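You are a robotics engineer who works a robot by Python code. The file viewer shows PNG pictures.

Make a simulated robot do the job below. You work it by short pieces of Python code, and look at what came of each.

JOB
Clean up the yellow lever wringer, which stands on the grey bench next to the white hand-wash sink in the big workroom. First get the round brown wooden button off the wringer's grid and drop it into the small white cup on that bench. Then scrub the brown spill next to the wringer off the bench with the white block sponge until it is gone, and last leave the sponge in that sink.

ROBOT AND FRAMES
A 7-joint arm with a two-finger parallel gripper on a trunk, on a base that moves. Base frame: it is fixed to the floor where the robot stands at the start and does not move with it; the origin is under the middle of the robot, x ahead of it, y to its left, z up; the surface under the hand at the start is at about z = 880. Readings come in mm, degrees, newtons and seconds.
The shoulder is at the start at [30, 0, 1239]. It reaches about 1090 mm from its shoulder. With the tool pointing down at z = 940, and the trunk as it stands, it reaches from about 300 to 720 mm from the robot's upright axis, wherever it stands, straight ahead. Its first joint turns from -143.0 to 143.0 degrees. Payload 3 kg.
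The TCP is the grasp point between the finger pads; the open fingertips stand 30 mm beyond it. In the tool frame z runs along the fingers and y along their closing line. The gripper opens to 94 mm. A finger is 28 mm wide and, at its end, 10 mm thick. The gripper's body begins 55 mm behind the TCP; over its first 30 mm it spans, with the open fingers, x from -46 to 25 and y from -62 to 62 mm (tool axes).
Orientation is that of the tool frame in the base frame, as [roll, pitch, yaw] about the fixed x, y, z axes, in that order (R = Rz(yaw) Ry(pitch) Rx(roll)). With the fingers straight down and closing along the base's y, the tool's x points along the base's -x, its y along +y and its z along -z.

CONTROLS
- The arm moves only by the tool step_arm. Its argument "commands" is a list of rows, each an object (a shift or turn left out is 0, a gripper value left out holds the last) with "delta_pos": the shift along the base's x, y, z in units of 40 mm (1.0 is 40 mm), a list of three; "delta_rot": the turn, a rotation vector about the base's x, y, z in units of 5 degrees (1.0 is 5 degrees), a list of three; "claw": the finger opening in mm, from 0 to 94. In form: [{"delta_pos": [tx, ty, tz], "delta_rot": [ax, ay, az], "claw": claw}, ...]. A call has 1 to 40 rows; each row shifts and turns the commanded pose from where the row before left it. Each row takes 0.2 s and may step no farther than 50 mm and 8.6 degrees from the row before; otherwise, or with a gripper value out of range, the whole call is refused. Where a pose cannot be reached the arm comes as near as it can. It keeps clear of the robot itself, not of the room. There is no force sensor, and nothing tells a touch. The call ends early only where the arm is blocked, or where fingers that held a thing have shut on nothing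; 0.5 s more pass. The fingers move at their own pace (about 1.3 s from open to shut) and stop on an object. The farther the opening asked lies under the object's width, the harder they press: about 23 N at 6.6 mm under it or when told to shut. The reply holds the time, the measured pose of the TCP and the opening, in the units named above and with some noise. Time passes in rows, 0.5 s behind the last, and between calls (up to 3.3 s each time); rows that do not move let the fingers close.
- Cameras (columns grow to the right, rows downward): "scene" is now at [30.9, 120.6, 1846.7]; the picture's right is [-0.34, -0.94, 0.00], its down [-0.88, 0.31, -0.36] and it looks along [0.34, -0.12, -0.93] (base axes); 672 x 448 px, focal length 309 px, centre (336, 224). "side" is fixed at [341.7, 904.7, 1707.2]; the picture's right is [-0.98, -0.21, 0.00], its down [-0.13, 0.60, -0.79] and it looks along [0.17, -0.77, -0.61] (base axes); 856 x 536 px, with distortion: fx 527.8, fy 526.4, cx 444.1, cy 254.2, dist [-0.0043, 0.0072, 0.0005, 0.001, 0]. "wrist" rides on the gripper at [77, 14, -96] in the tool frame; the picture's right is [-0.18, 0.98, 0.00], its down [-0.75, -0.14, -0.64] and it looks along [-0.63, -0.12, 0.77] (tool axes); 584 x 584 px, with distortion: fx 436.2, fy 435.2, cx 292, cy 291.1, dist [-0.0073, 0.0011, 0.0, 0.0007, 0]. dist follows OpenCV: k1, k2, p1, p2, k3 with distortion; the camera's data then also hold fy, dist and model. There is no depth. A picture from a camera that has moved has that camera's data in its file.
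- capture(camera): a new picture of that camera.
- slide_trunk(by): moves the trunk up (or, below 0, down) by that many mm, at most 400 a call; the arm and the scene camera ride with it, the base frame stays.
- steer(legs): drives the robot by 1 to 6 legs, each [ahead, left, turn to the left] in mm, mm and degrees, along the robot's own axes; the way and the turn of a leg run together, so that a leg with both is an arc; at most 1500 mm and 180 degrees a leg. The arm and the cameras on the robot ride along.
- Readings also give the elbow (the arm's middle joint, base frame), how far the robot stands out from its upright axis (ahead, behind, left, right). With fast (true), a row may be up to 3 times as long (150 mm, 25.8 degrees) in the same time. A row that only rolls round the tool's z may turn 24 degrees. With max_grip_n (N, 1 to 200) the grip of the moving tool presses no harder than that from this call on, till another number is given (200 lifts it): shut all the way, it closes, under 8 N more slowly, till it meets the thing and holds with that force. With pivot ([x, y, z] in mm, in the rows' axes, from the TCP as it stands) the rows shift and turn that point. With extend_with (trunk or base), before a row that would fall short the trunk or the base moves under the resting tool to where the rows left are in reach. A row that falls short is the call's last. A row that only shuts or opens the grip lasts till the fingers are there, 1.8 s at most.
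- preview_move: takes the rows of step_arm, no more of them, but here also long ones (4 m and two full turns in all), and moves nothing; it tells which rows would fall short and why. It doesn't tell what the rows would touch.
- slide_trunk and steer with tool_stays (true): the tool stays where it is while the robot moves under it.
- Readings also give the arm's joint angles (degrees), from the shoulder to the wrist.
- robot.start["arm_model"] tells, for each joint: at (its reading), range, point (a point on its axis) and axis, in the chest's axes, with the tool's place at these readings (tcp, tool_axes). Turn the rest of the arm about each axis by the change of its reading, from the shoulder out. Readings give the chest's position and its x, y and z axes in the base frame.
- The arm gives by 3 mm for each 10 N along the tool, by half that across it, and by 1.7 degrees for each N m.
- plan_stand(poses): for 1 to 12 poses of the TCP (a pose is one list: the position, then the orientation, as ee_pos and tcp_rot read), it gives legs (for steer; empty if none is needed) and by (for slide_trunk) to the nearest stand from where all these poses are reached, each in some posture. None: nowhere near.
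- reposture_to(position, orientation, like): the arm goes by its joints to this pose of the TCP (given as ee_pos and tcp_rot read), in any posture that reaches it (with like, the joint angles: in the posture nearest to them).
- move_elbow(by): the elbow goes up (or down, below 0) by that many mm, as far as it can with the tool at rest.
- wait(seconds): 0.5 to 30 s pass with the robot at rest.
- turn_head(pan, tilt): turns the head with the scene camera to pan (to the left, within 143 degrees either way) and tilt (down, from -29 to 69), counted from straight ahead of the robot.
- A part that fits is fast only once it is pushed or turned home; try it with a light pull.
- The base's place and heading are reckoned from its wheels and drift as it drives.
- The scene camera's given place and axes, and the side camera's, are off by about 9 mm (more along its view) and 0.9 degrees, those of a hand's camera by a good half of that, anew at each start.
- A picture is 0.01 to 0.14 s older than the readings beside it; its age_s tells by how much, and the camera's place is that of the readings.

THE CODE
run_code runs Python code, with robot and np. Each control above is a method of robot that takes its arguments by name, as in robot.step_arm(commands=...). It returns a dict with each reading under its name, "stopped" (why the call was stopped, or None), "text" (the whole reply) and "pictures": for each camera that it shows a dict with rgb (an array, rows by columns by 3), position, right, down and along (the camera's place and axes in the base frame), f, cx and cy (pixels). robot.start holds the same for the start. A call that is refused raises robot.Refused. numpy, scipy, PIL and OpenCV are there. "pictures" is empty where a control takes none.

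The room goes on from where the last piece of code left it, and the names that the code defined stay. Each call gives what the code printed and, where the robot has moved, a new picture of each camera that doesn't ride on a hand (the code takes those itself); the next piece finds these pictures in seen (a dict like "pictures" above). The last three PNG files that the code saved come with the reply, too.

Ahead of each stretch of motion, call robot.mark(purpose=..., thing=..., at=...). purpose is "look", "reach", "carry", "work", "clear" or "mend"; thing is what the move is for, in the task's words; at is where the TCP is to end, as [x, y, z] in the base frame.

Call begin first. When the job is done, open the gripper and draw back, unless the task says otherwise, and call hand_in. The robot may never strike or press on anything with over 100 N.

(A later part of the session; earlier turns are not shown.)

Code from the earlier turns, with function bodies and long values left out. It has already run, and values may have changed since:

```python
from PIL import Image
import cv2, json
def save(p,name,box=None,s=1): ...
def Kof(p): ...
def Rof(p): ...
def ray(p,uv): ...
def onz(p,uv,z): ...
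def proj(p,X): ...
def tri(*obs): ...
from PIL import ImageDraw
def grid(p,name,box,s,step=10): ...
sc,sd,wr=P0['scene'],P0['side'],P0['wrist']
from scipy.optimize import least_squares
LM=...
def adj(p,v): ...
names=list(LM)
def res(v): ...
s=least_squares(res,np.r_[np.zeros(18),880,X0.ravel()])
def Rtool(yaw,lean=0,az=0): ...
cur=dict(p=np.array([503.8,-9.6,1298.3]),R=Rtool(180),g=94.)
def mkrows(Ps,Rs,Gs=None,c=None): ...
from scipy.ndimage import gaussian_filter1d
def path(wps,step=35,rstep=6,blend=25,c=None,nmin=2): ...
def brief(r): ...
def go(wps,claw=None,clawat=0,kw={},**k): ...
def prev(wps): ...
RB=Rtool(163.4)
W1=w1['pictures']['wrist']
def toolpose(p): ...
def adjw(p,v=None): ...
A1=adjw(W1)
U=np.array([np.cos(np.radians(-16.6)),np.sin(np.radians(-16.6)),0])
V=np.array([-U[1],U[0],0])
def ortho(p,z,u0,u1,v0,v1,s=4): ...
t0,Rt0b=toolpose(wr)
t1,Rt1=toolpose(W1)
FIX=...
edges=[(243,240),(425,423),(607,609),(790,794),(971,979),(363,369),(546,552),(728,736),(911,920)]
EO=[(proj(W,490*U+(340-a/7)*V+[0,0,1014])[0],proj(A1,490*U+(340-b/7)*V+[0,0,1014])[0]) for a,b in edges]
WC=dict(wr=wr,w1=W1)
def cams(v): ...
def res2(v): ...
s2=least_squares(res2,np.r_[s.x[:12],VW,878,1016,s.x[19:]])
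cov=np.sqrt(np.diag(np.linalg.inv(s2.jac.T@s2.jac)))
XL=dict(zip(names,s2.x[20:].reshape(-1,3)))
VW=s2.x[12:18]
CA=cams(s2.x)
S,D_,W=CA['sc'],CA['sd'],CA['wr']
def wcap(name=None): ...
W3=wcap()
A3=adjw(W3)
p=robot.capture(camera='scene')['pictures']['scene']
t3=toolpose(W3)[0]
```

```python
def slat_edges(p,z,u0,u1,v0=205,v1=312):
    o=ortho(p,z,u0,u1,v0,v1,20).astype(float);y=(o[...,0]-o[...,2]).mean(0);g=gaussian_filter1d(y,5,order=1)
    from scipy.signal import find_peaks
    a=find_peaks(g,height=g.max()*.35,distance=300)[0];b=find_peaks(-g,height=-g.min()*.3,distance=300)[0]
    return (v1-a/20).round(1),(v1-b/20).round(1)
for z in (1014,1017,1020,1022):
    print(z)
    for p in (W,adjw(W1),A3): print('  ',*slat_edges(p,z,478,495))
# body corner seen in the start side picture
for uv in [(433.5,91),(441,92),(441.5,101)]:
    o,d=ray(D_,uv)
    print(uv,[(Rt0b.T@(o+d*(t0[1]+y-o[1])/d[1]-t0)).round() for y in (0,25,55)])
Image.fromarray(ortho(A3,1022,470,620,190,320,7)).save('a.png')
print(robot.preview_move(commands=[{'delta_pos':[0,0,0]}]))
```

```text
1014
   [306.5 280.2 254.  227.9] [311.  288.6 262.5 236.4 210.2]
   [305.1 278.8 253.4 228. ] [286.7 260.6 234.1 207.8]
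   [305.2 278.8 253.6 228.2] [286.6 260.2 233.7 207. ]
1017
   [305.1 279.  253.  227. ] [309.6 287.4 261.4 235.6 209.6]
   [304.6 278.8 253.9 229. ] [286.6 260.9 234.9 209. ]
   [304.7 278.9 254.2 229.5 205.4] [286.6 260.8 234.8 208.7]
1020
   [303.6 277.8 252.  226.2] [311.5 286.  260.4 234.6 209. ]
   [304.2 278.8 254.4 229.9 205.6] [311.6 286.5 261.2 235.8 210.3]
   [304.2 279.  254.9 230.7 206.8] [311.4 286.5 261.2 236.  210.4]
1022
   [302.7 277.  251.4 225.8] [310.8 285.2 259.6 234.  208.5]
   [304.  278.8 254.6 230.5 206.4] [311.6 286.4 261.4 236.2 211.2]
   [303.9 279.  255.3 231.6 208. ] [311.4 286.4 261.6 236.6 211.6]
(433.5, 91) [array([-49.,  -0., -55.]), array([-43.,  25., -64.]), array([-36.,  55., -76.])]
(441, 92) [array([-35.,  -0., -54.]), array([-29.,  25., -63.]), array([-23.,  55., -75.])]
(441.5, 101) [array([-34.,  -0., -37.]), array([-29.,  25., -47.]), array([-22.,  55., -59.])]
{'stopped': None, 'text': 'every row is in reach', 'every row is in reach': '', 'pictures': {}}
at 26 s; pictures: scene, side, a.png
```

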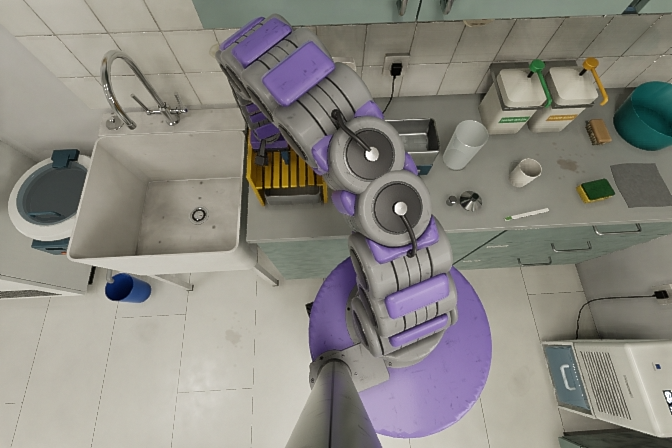

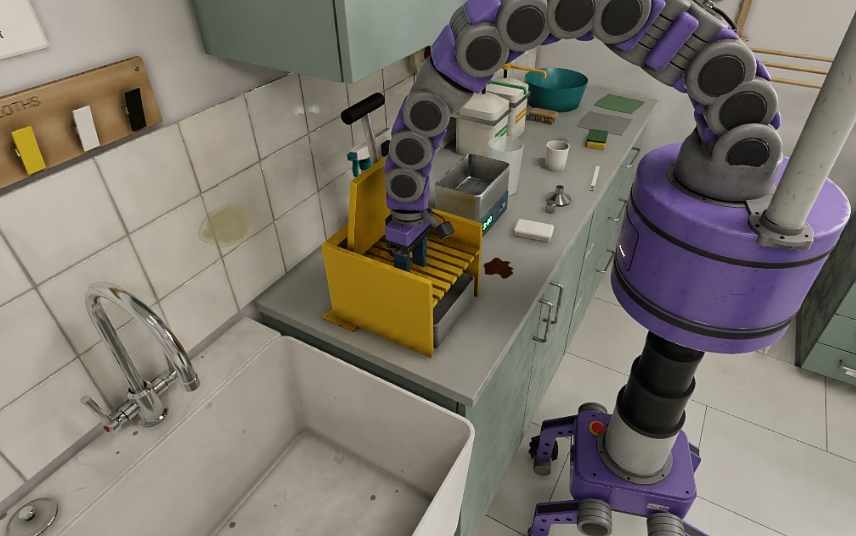

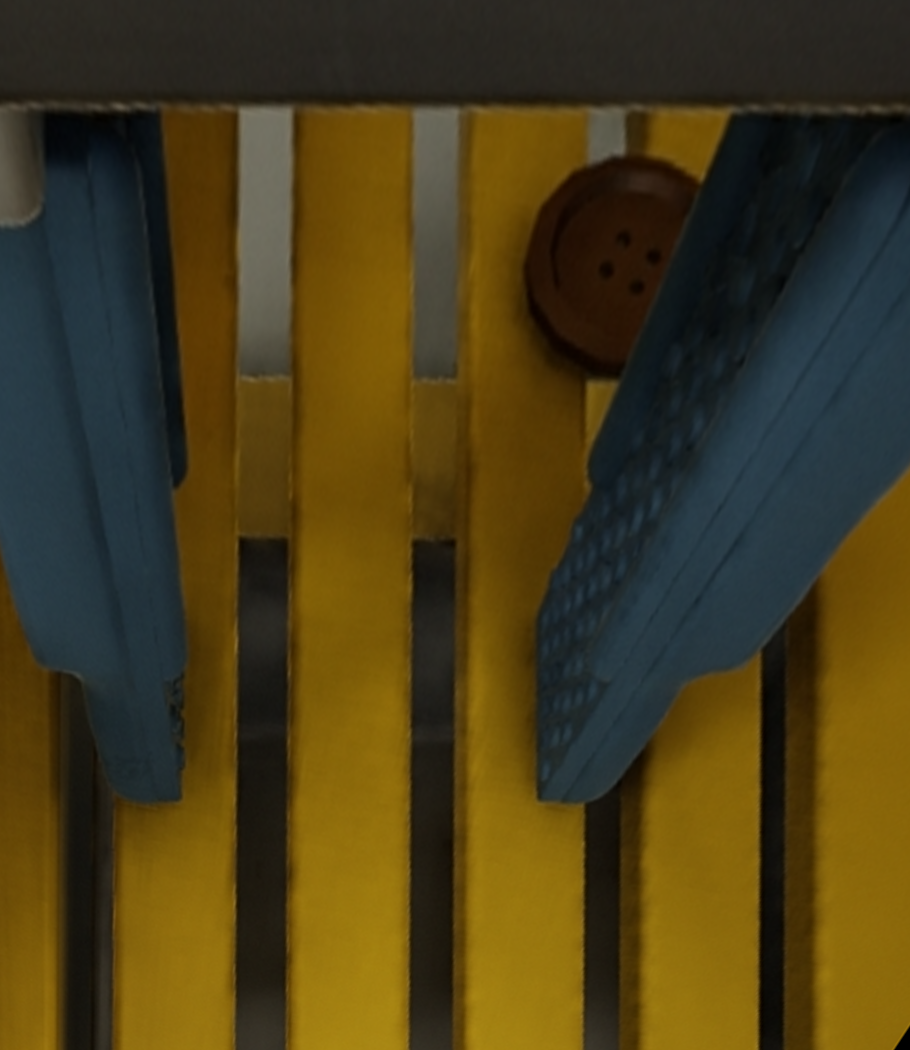

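```python
def avgcap(cam,n=4):
    ps=[robot.capture(camera=cam)['pictures'][cam] for i in range(n)];p=dict(ps[-1]);p['rgb']=np.mean([np.asarray(q['rgb'],float) for q in ps],0);return p
def withrgb(c,p):
    q=dict(c);q['rgb']=p['rgb'];return q
SD=withrgb(D_,avgcap('side'))
o=ortho(SD,1017.5,430,620,170,290,6);im=Image.fromarray(o);d=ImageDraw.Draw(im)
for v in range(170,291,10): d.text(((290-v)*6,0),str(v),fill='red');d.line([(290-v)*6,0,(290-v)*6,20],fill='red')
for u in(505.8,533.8): d.ellipse([(290-243.5)*6-2,(620-u)*6-2,(290-243.5)*6+2,(620-u)*6+2],fill='red')
im.save('a.png')
def crop(p,c,h=14,s=16,g=2):
    a=np.clip(np.asarray(p['rgb'],float)[c[1]-h:c[1]+h,c[0]-h:c[0]+h]*g,0,255).astype(np.uint8);a=cv2.resize(a,None,fx=s,fy=s,interpolation=cv2.INTER_CUBIC)
    cv2.drawMarker(a,(int((h+.5)*s),int((h+.5)*s)),(255,0,0),cv2.MARKER_CROSS,16);return a
Image.fromarray(np.vstack([np.hstack([crop(wr,(144,227)),crop(wr,(428,177))]),np.hstack([crop(W3,(204,216)),crop(W3,(359,189))])])).save('b.png')
```

```text
at 29 s; pictures: a.png, b.png
```

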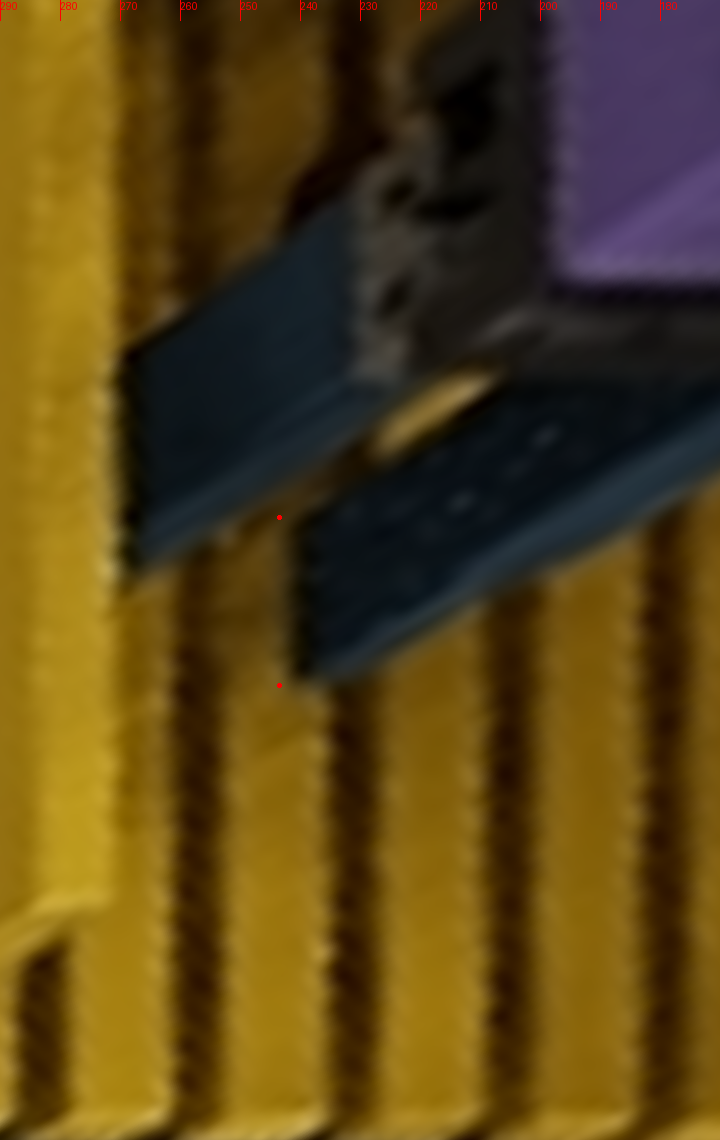

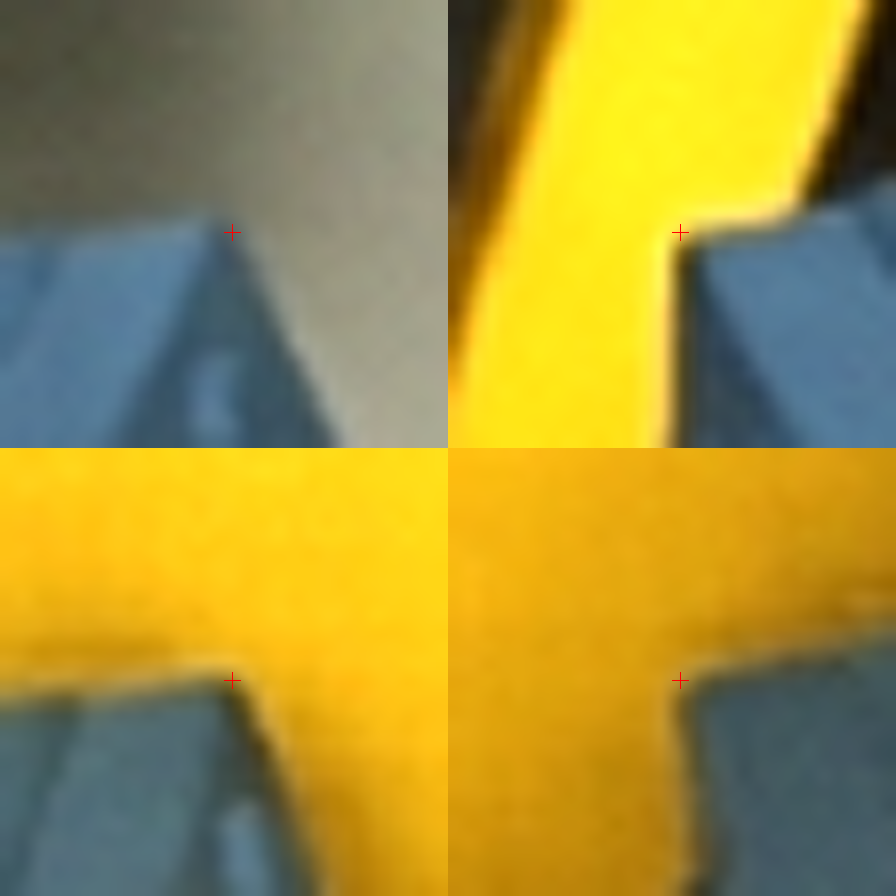

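```python
for z in (1015,1018,1021):
    g1=np.linalg.norm(onz(A3,(143.5,226),z)-onz(A3,(427.8,176.7),z));g2=np.linalg.norm(onz(A3,(204.3,215.7),z)-onz(A3,(359,188.9),z));print(z,g1,g2,g1-g2)
def uvz(u,v,z): return u*U+v*V+np.array([0,0,z])
def corner(u,v,z,lean):
    R=Rtool(163.4,lean,-16.6);return (uvz(u,v,z)-R.apply([14,0,30]),R)
wps=[corner(510,265,1040,3),corner(555,235,1044,20),corner(573,231,1038,25)]
cur['p']=t3.copy()
Ps,Rs=path(wps,step=20,rstep=5,blend=8)
def plate_clear(p,R):
    m=1e9
    for d in range(55,300,5):
        x=p+R.apply([-50 if d>110 else -46,0,-d])
        if x[2]<1235: m=min(m,624.5-(x[2]-1039)*31.5/190-x@U)
    return round(m)
print([plate_clear(p,R) for p,R in zip(Ps,Rs)],plate_clear(*corner(578,231,1021,25)))
pv=prev(wps+[corner(578,231,1021,25)])
if 'every' in pv['text']:
    robot.mark(purpose='mend',thing='round brown wooden button',at=[float(x) for x in corner(578,231,1021,25)[0]])
    r=go(wps,claw=41,clawat=2,step=20,rstep=5,blend=8)
    W4=wcap('a.png')
```

```text
1015 98.66234103473198 53.74325777679536 44.91908325793662
1018 96.44444778250596 52.53512904676817 43.90931873573779
1021 94.22655453027991 51.32700031674107 42.89955421353884
[26, 29, 32, 30, 24, 19, 16] 14
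every row is in reach
7 rows; aim [ 615.1   57.7 1071.1]
{'stopped': None, 't': 34.6, 'ee_pos': [615.5, 58.6, 1066.7], 'tcp_rot': [-179.9, 24.6, 163.7], 'finger_gap': 40.6, 'joint angles': [2.3, 18.7, -17.0, 25.0, 18.0, 0.5, 28.3], 'elbow': [420.8, 111.6, 1485.3], 'trunk travel left (down, up)': [-331.0, 59.0]}
tcp by cam [ 613.6   58.3 1066.4]
at 35 s; pictures: scene, side, a.png
```

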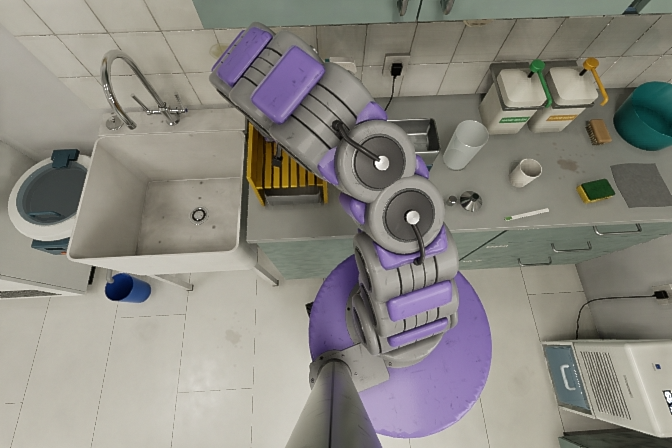

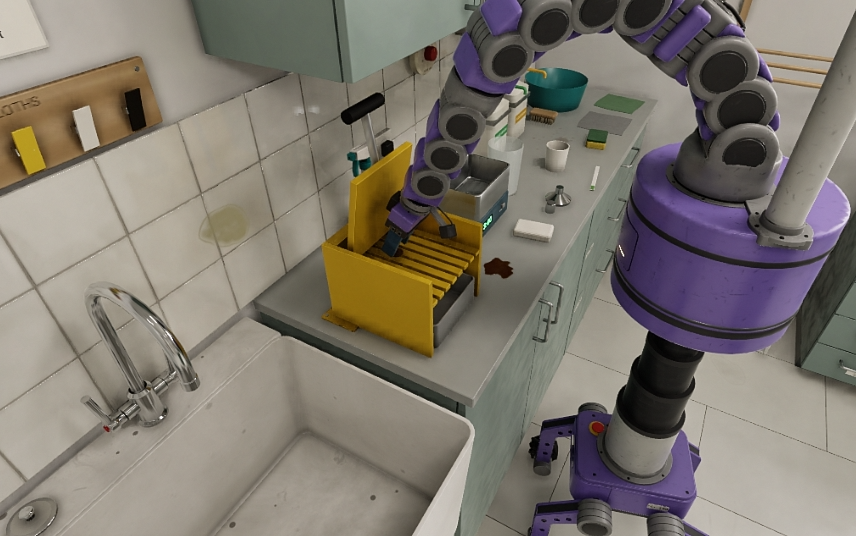

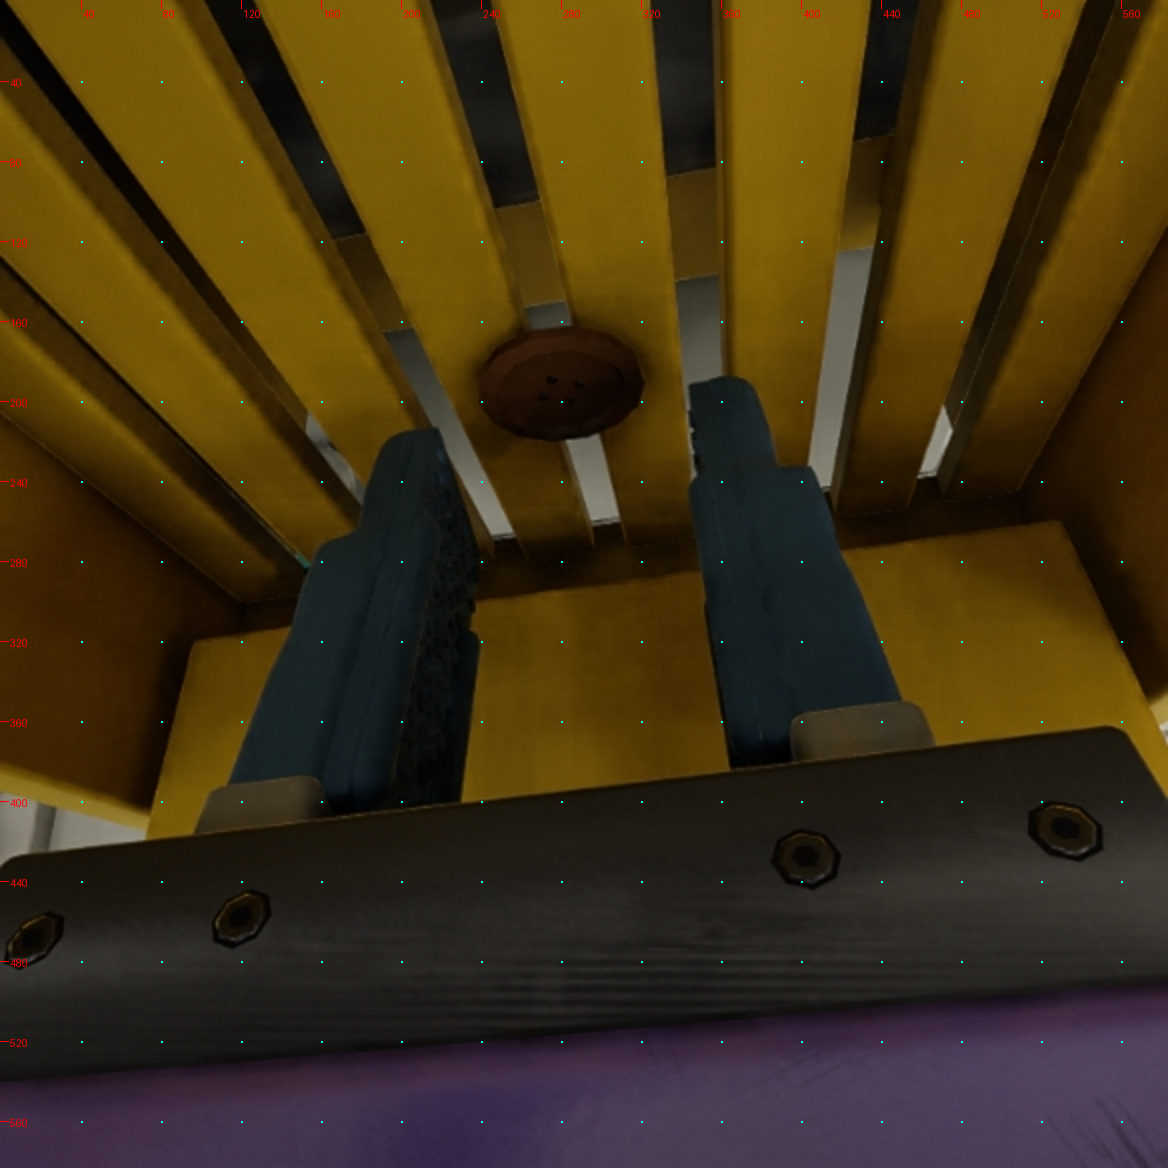

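```python
W4=avgcap('wrist',3);A4=adjw(W4);t4,Rt4=toolpose(W4)
c=t4+Rt4@[14,0,30];print('corner nominal',c@U,c@V,c[2])
for z in (1015,1017,1019,1021): print(z,*slat_edges(A4,z,545,560,175,285))
for z in (1030,1032,1034):
    a,b=onz(A4,(218.5,213),z),onz(A4,(344,191.3),z);print(z,np.linalg.norm(a-b),(a+b)@U/2,(a+b)@V/2)
for z in (1020,1022,1024,1026):
    X=onz(A4,(280,194.7),z);a,b=onz(A4,(239,192),z),onz(A4,(321.5,190),z);print(z,X@U,X@V,np.linalg.norm(a-b))
Image.fromarray(np.clip(ortho(A4,1023,540,620,190,270,10)*2.,0,255).astype(np.uint8)).save('a.png')
```

```text
corner nominal 571.1932361880824 231.2208060190035 1033.2148580704493
1015 [278.6 252.  225.2 198.9 177.6] [261.6 233.8 207.6 181. ]
1017 [278.  252.  225.6 199.8 179. ] [261.4 208.2 182.2]
1019 [277.4 251.8 226.  200.7 175.6] [261.  209.  183.4]
1021 [276.7 251.7 226.4 201.6 176.8] [260.8 209.8 184.6]
1030 43.066214081567125 575.4457698883984 230.5056659787112
1032 42.115119494776934 572.838367043105 230.85646109209284
1034 41.164024907986736 570.2309641978114 231.2072562054744
1020 584.0516771436871 229.530658416055 29.768585325200412
1022 581.5324017174955 229.86596113888402 29.176537195446777
1024 579.0131262913038 230.20126386171302 28.584489065693198
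1026 576.4938508651122 230.53656658454204 27.992440935939552
at 38 s; pictures: a.png
```

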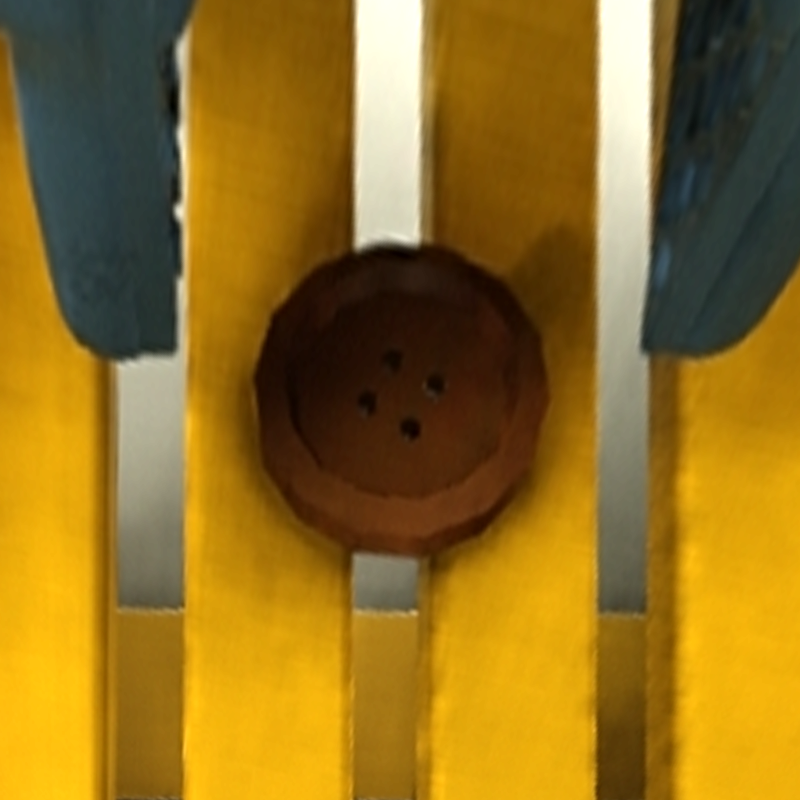

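```python
cur['p']=t4.copy()
tg=t4+uvz(6,-1,-12.7)
robot.mark(purpose='reach',thing='round brown wooden button',at=[float(x) for x in tg])
Ps,Rs=path([(tg,cur['R'])],step=9)
rows=mkrows(Ps,Rs)+[{'claw':0}]
r=robot.step_arm(commands=rows,max_grip_n=16);cur['p']=tg;brief(r)
W5=wcap('a.png')
```

```text
{'stopped': None, 't': 40.3, 'ee_pos': [621.6, 54.7, 1053.6], 'tcp_rot': [-179.9, 25.0, 163.5], 'finger_gap': 27.1, 'joint angles': [4.8, 19.4, -18.8, 24.3, 18.7, 0.5, 29.2], 'elbow': [425.7, 106.6, 1475.8], 'trunk travel left (down, up)': [-331.0, 59.0]}
tcp by cam [ 620.5   55.9 1054.6]
at 40 s; pictures: scene, side, a.png
```

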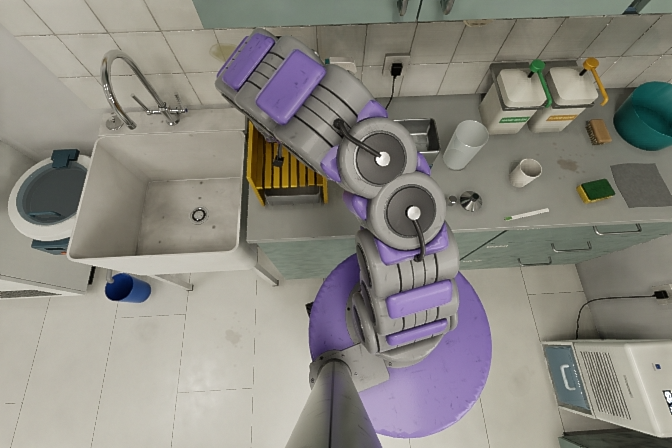

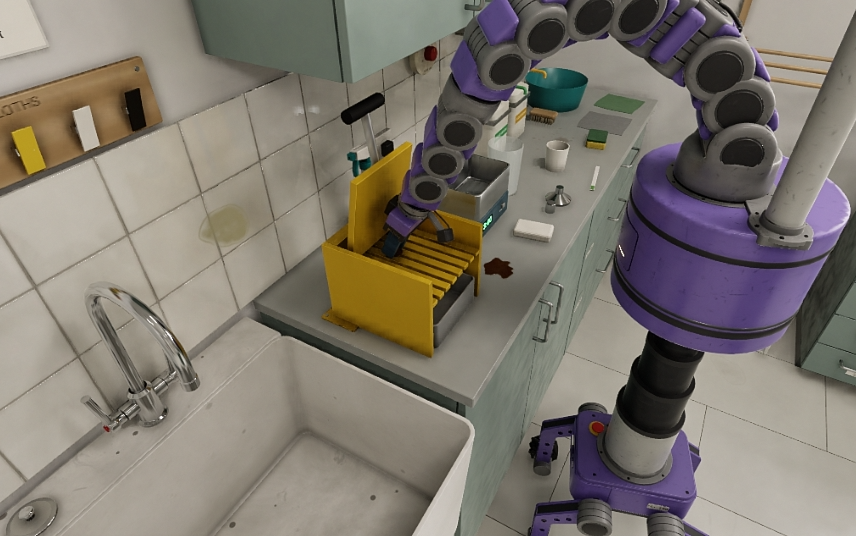

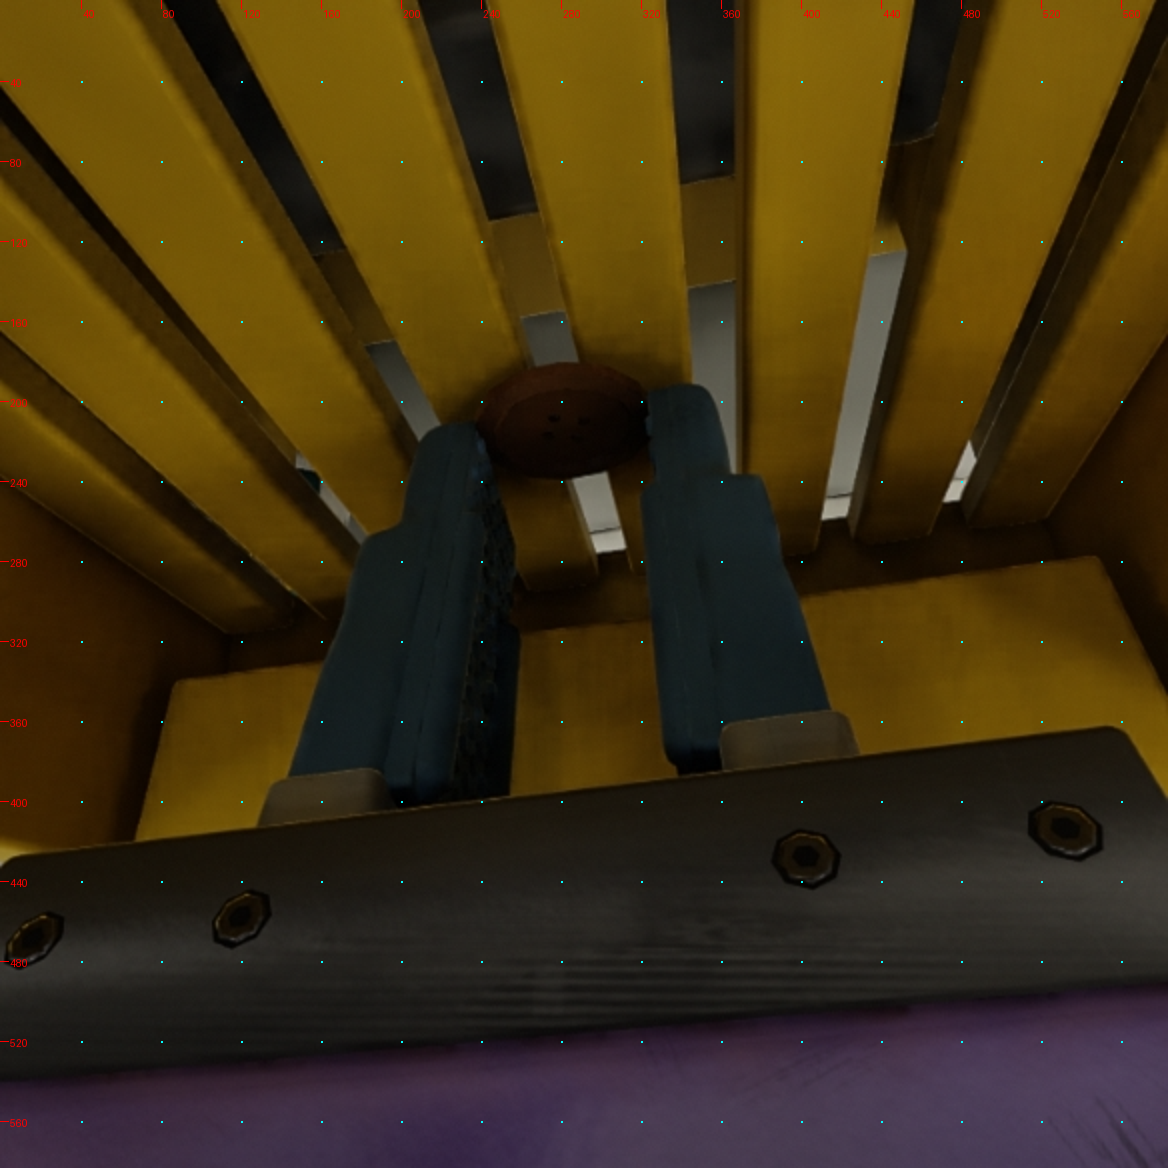

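```python
BT=np.array([11,0,28.])
RC=Rtool(125,18,-60)
def overcup(z,c=(307,-672)): return (np.array([c[0],c[1],z])-RC.apply(BT),RC)
robot.mark(purpose='carry',thing='round brown wooden button',at=[float(x) for x in overcup(950)[0]])
r=go([corner(570,230,1045,25),corner(505,215,1120,24)],step=22,blend=10)
W6=wcap('a.png')
SC=withrgb(S,seen['scene'])
print('beaker rim',tri((S,(472,133)),(D_,(505.5,143))))
print('bath rim',tri((S,(439,149)),(D_,(509,164))))
grid(SC,'b.png',(400,100,570,230),7)
```

```text
8 rows; aim [ 545.9   61.6 1153.1]
{'stopped': None, 't': 42.4, 'ee_pos': [545.8, 60.7, 1153.8], 'tcp_rot': [179.8, 24.2, 163.5], 'finger_gap': 27.1, 'joint angles': [-8.5, 12.7, -9.3, 30.5, 14.7, -0.3, 24.4], 'elbow': [363.5, 111.6, 1578.3], 'trunk travel left (down, up)': [-331.0, 59.0]}
tcp by cam [ 545.7   61.6 1155.4]
beaker rim (array([ 456.4, -506.2, 1025.8]), [0.5, 0.5])
bath rim (array([ 433.5, -375.9, 1030.1]), [2.1, 2.1])
at 42 s; pictures: scene, side, a.png, b.png
```

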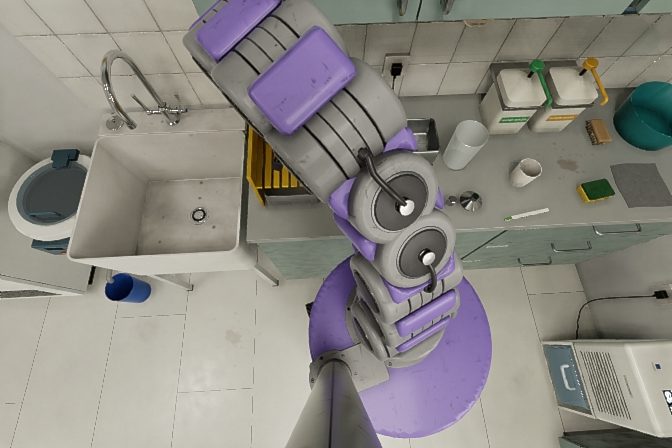

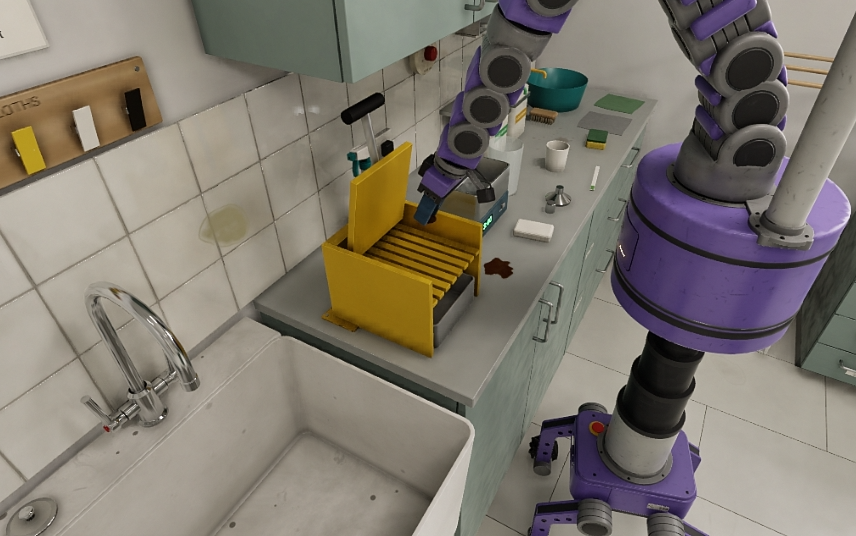

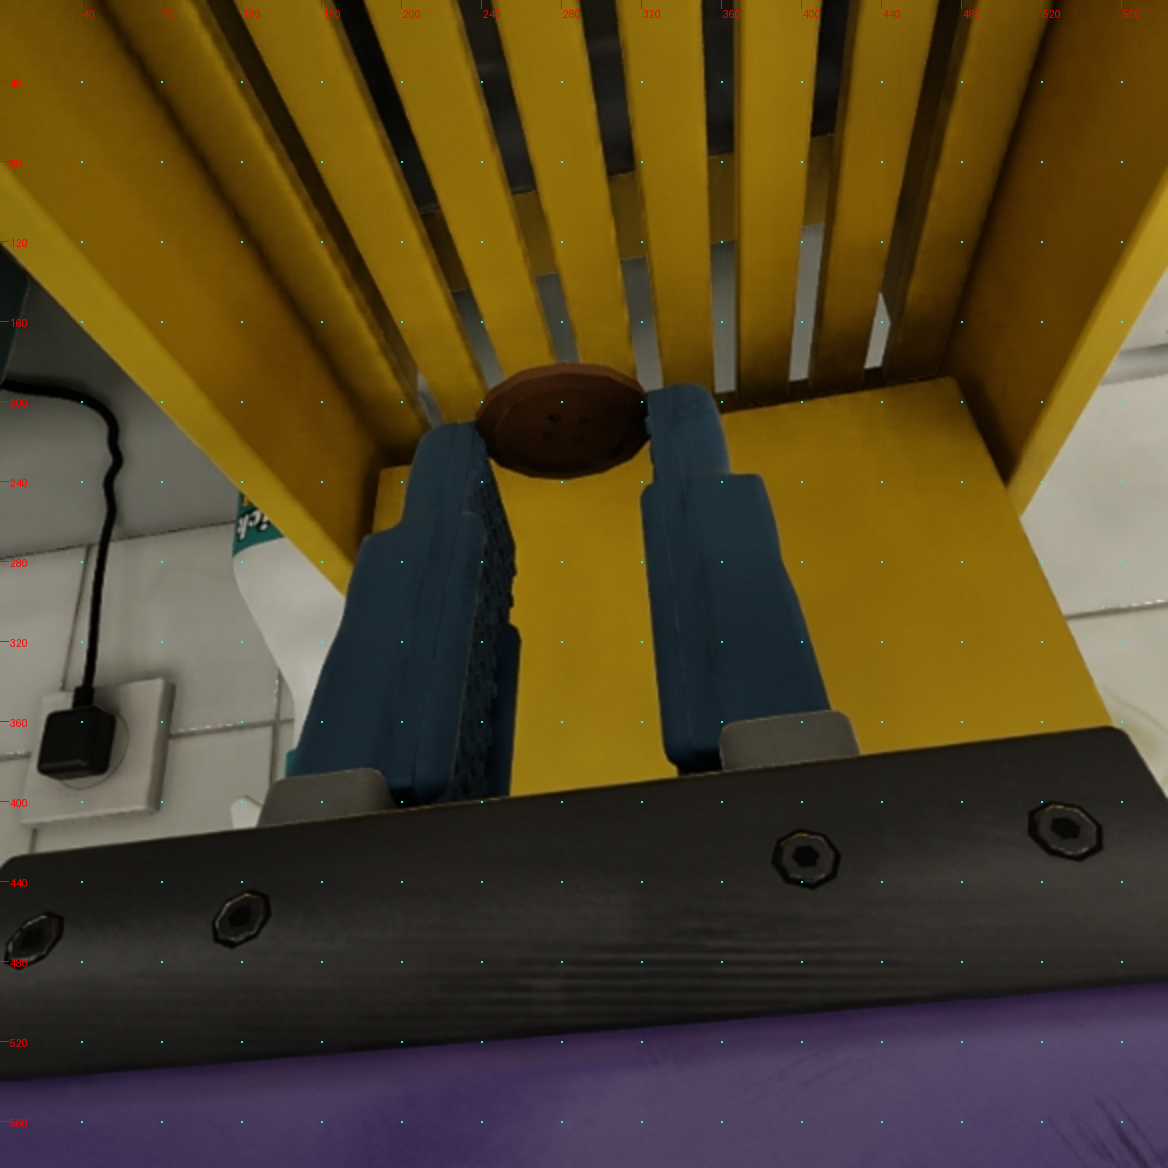

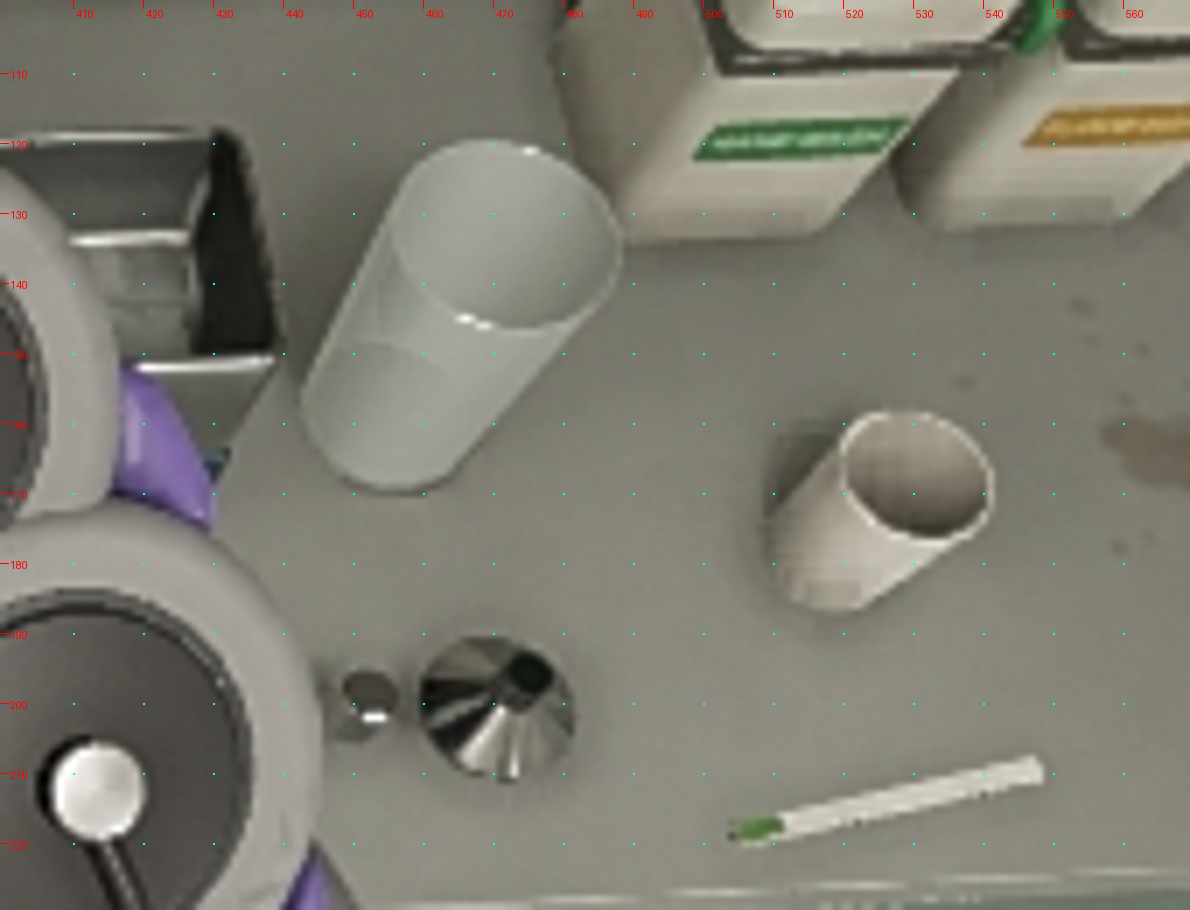

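```python
print('green spout',tri((S,(547,106)),(D_,(525,93))),'yellow',tri((S,(603,104)),(D_,(545,77))))
wps=[([480,-110,1152],Rtool(156,21,-24)),([370,-400,1120],Rtool(135,18,-45)),overcup(1050,(312,-640)),overcup(1005)]
RC=Rtool(120,16,-60)
wps=wps[:2]+[overcup(1050,(312,-640)),overcup(1005)]
prev(wps+[overcup(945)])
```

```text
green spout (array([ 426.1, -708.6, 1101.9]), [0.7, 0.7]) yellow (array([ 375.3, -874.7, 1100. ]), [0.2, 0.2])
every row is in reach
at 46 s; pictures: scene, side
```

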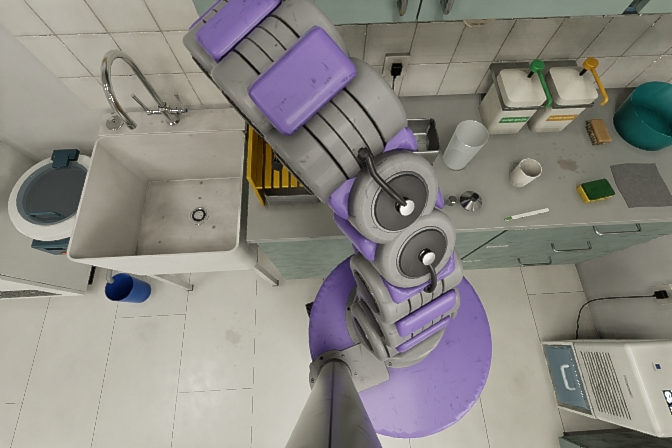

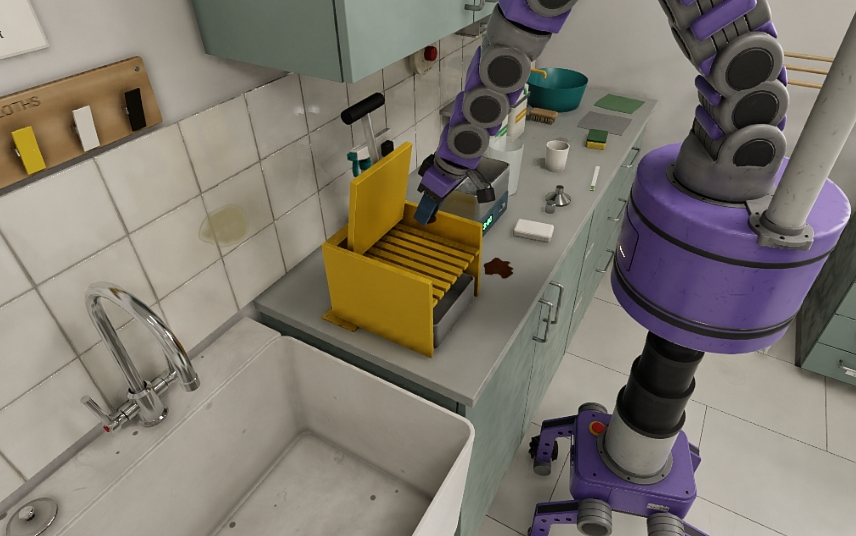

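```python
robot.mark(purpose='carry',thing='round brown wooden button',at=[float(x) for x in overcup(950)[0]])
r=go(wps,step=40,blend=35)
W7=wcap('a.png')
grid(seen['side'],'b.png',(470,60,640,250),6)
```

```text
22 rows; aim [ 308.4 -674.5 1034.9]
{'stopped': None, 't': 51.4, 'ee_pos': [309.7, -676.4, 1034.8], 'tcp_rot': [-179.8, 16.0, 120.2], 'finger_gap': 27.1, 'joint angles': [50.9, 28.0, 12.6, 9.0, 2.6, 14.6, -18.0], 'elbow': [225.6, -441.1, 1398.4], 'trunk travel left (down, up)': [-331.0, 59.0]}
tcp by cam [ 309.9 -676.1 1036.3]
at 52 s; pictures: scene, side, a.png, b.png
```

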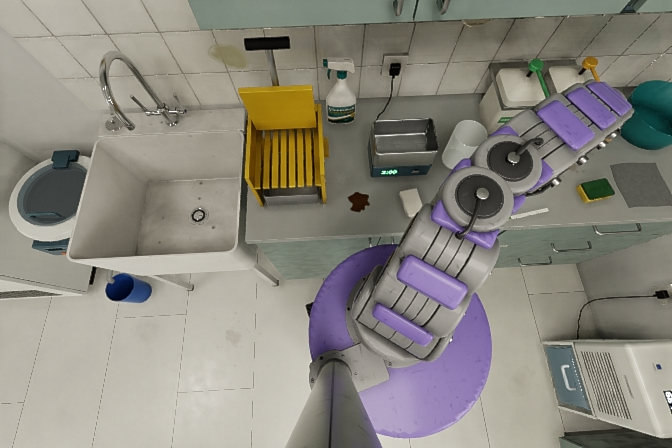

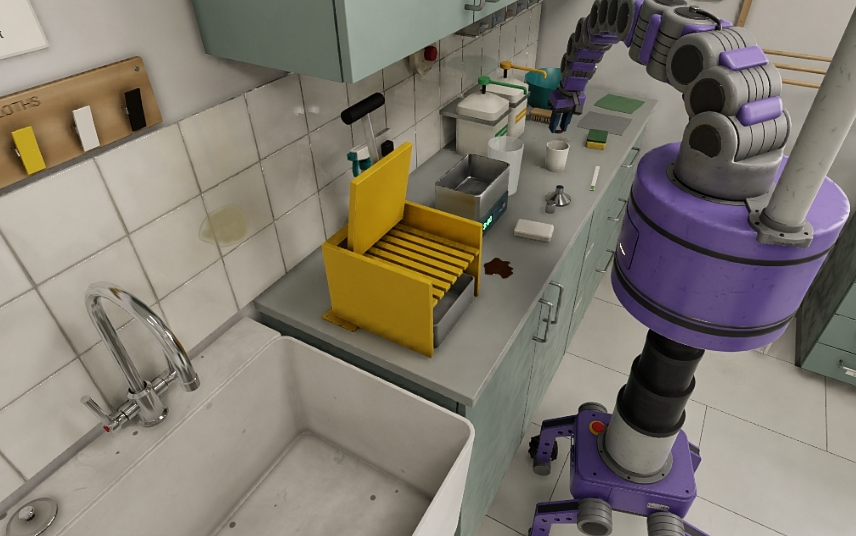

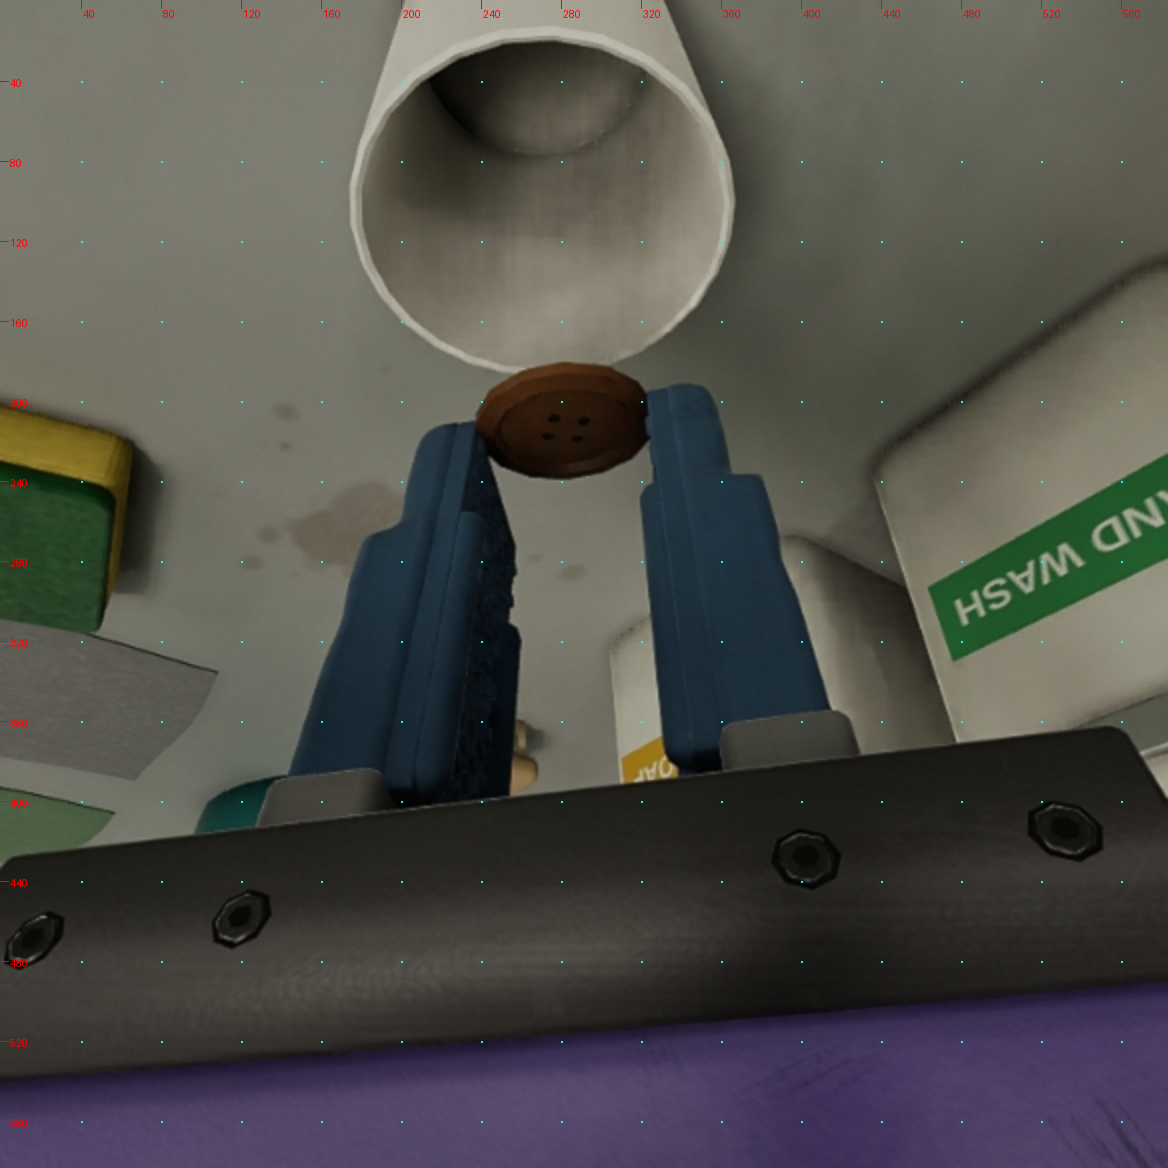

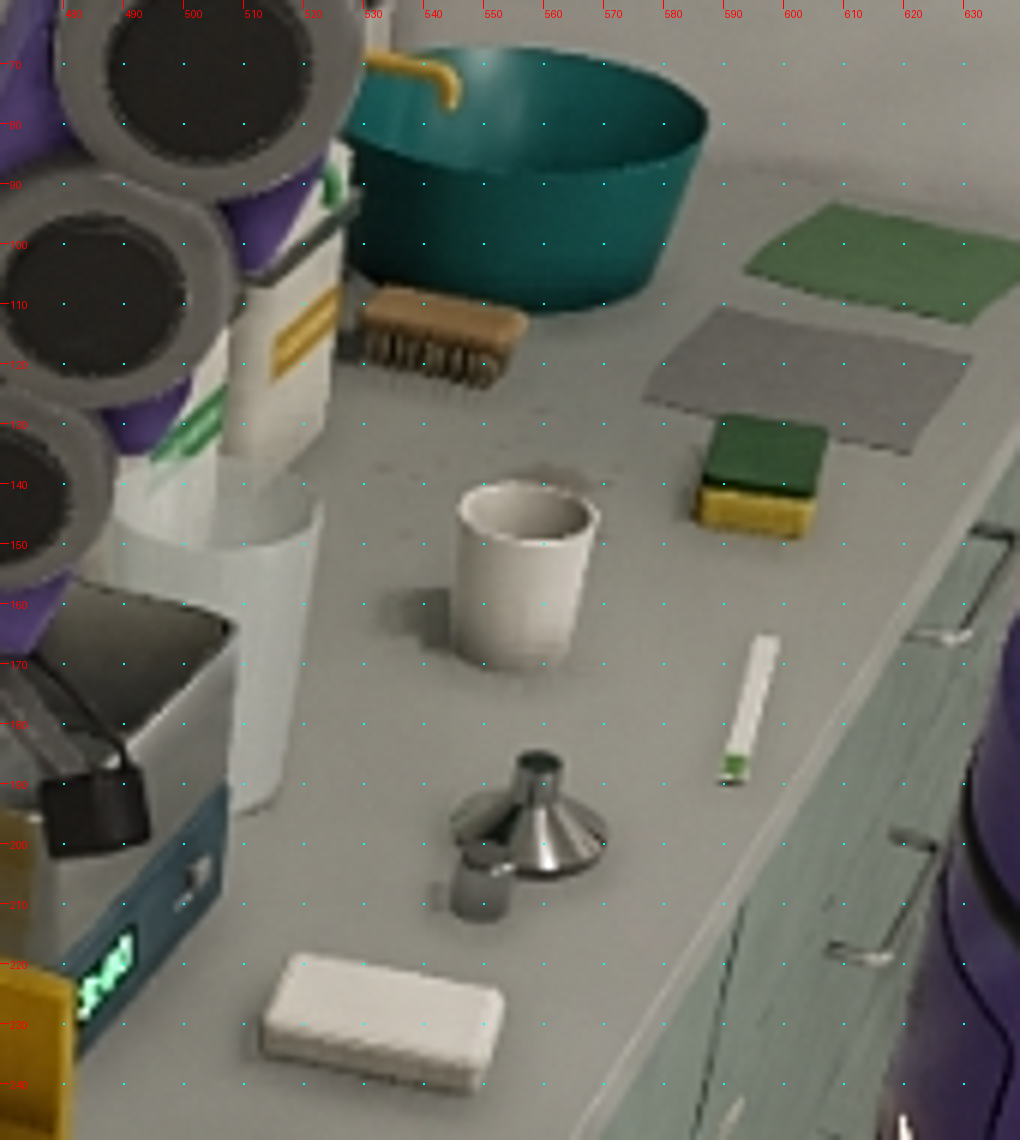

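```python
A7=adjw(W7);t7,Rt7=toolpose(W7)
rim=[(174.5,97),(366.5,100),(272,13),(200,37),(335,36),(203,163),(343,156),(250,185)]
def circ(P):
    A=np.c_[2*P[:,:2],np.ones(len(P))];x=np.linalg.lstsq(A,(P[:,:2]**2).sum(1),rcond=None)[0];return x[:2],np.sqrt(x[2]+x[:2]@x[:2])
for z in(952,958,964,970):
    c,rad=circ(np.array([onz(A7,uv,z) for uv in rim]));print(z,c.round(1),round(2*rad,1),proj(D_,np.r_[c,z]).round(1),proj(S,np.r_[c,z]).round(1))
print('button',t7+Rt7@BT)
SD7=withrgb(D_,avgcap('side'));p=avgcap('scene');print(p['position'],p['along']);SC7=adj(p,s2.x[:6])
def omap(p,z,u0,u1,v0,v1,s=3,st=20,g=1):
    im=Image.fromarray(np.clip(ortho(p,z,u0,u1,v0,v1,s)*float(g),0,255).astype(np.uint8));d=ImageDraw.Draw(im)
    for v in range(v0,v1,st):
        d.text(((v1-v)*s-8,0),str(v),fill='red')
        for u in range(u0,u1,st): d.rectangle([(v1-v)*s,(u1-u)*s,(v1-v)*s+1,(u1-u)*s+1],fill='cyan')
    for u in range(u0,u1,st): d.text((0,(u1-u)*s-5),str(u),fill='red')
    return im
omap(SD7,879,280,580,-300,180).save('a.png');omap(SC7,879,280,580,-300,180).save('b.png')
```

```text
952 [ 306.5 -674.5] 74.9 [[557.3 146.2]] [[529.6 167.8]]
958 [ 305.1 -670.7] 72.0 [[557.9 145. ]] [[529.9 167.5]]
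964 [ 303.7 -667. ] 69.1 [[558.6 143.8]] [[530.2 167.2]]
970 [ 302.4 -663.3] 66.2 [[559.2 142.6]] [[530.6 166.9]]
button [ 308.48220493 -673.57007029 1006.34509729]
[  29.9  112.7 1847.2] [ 0.3398 -0.1184 -0.933 ]
at 55 s; pictures: a.png, b.png
```

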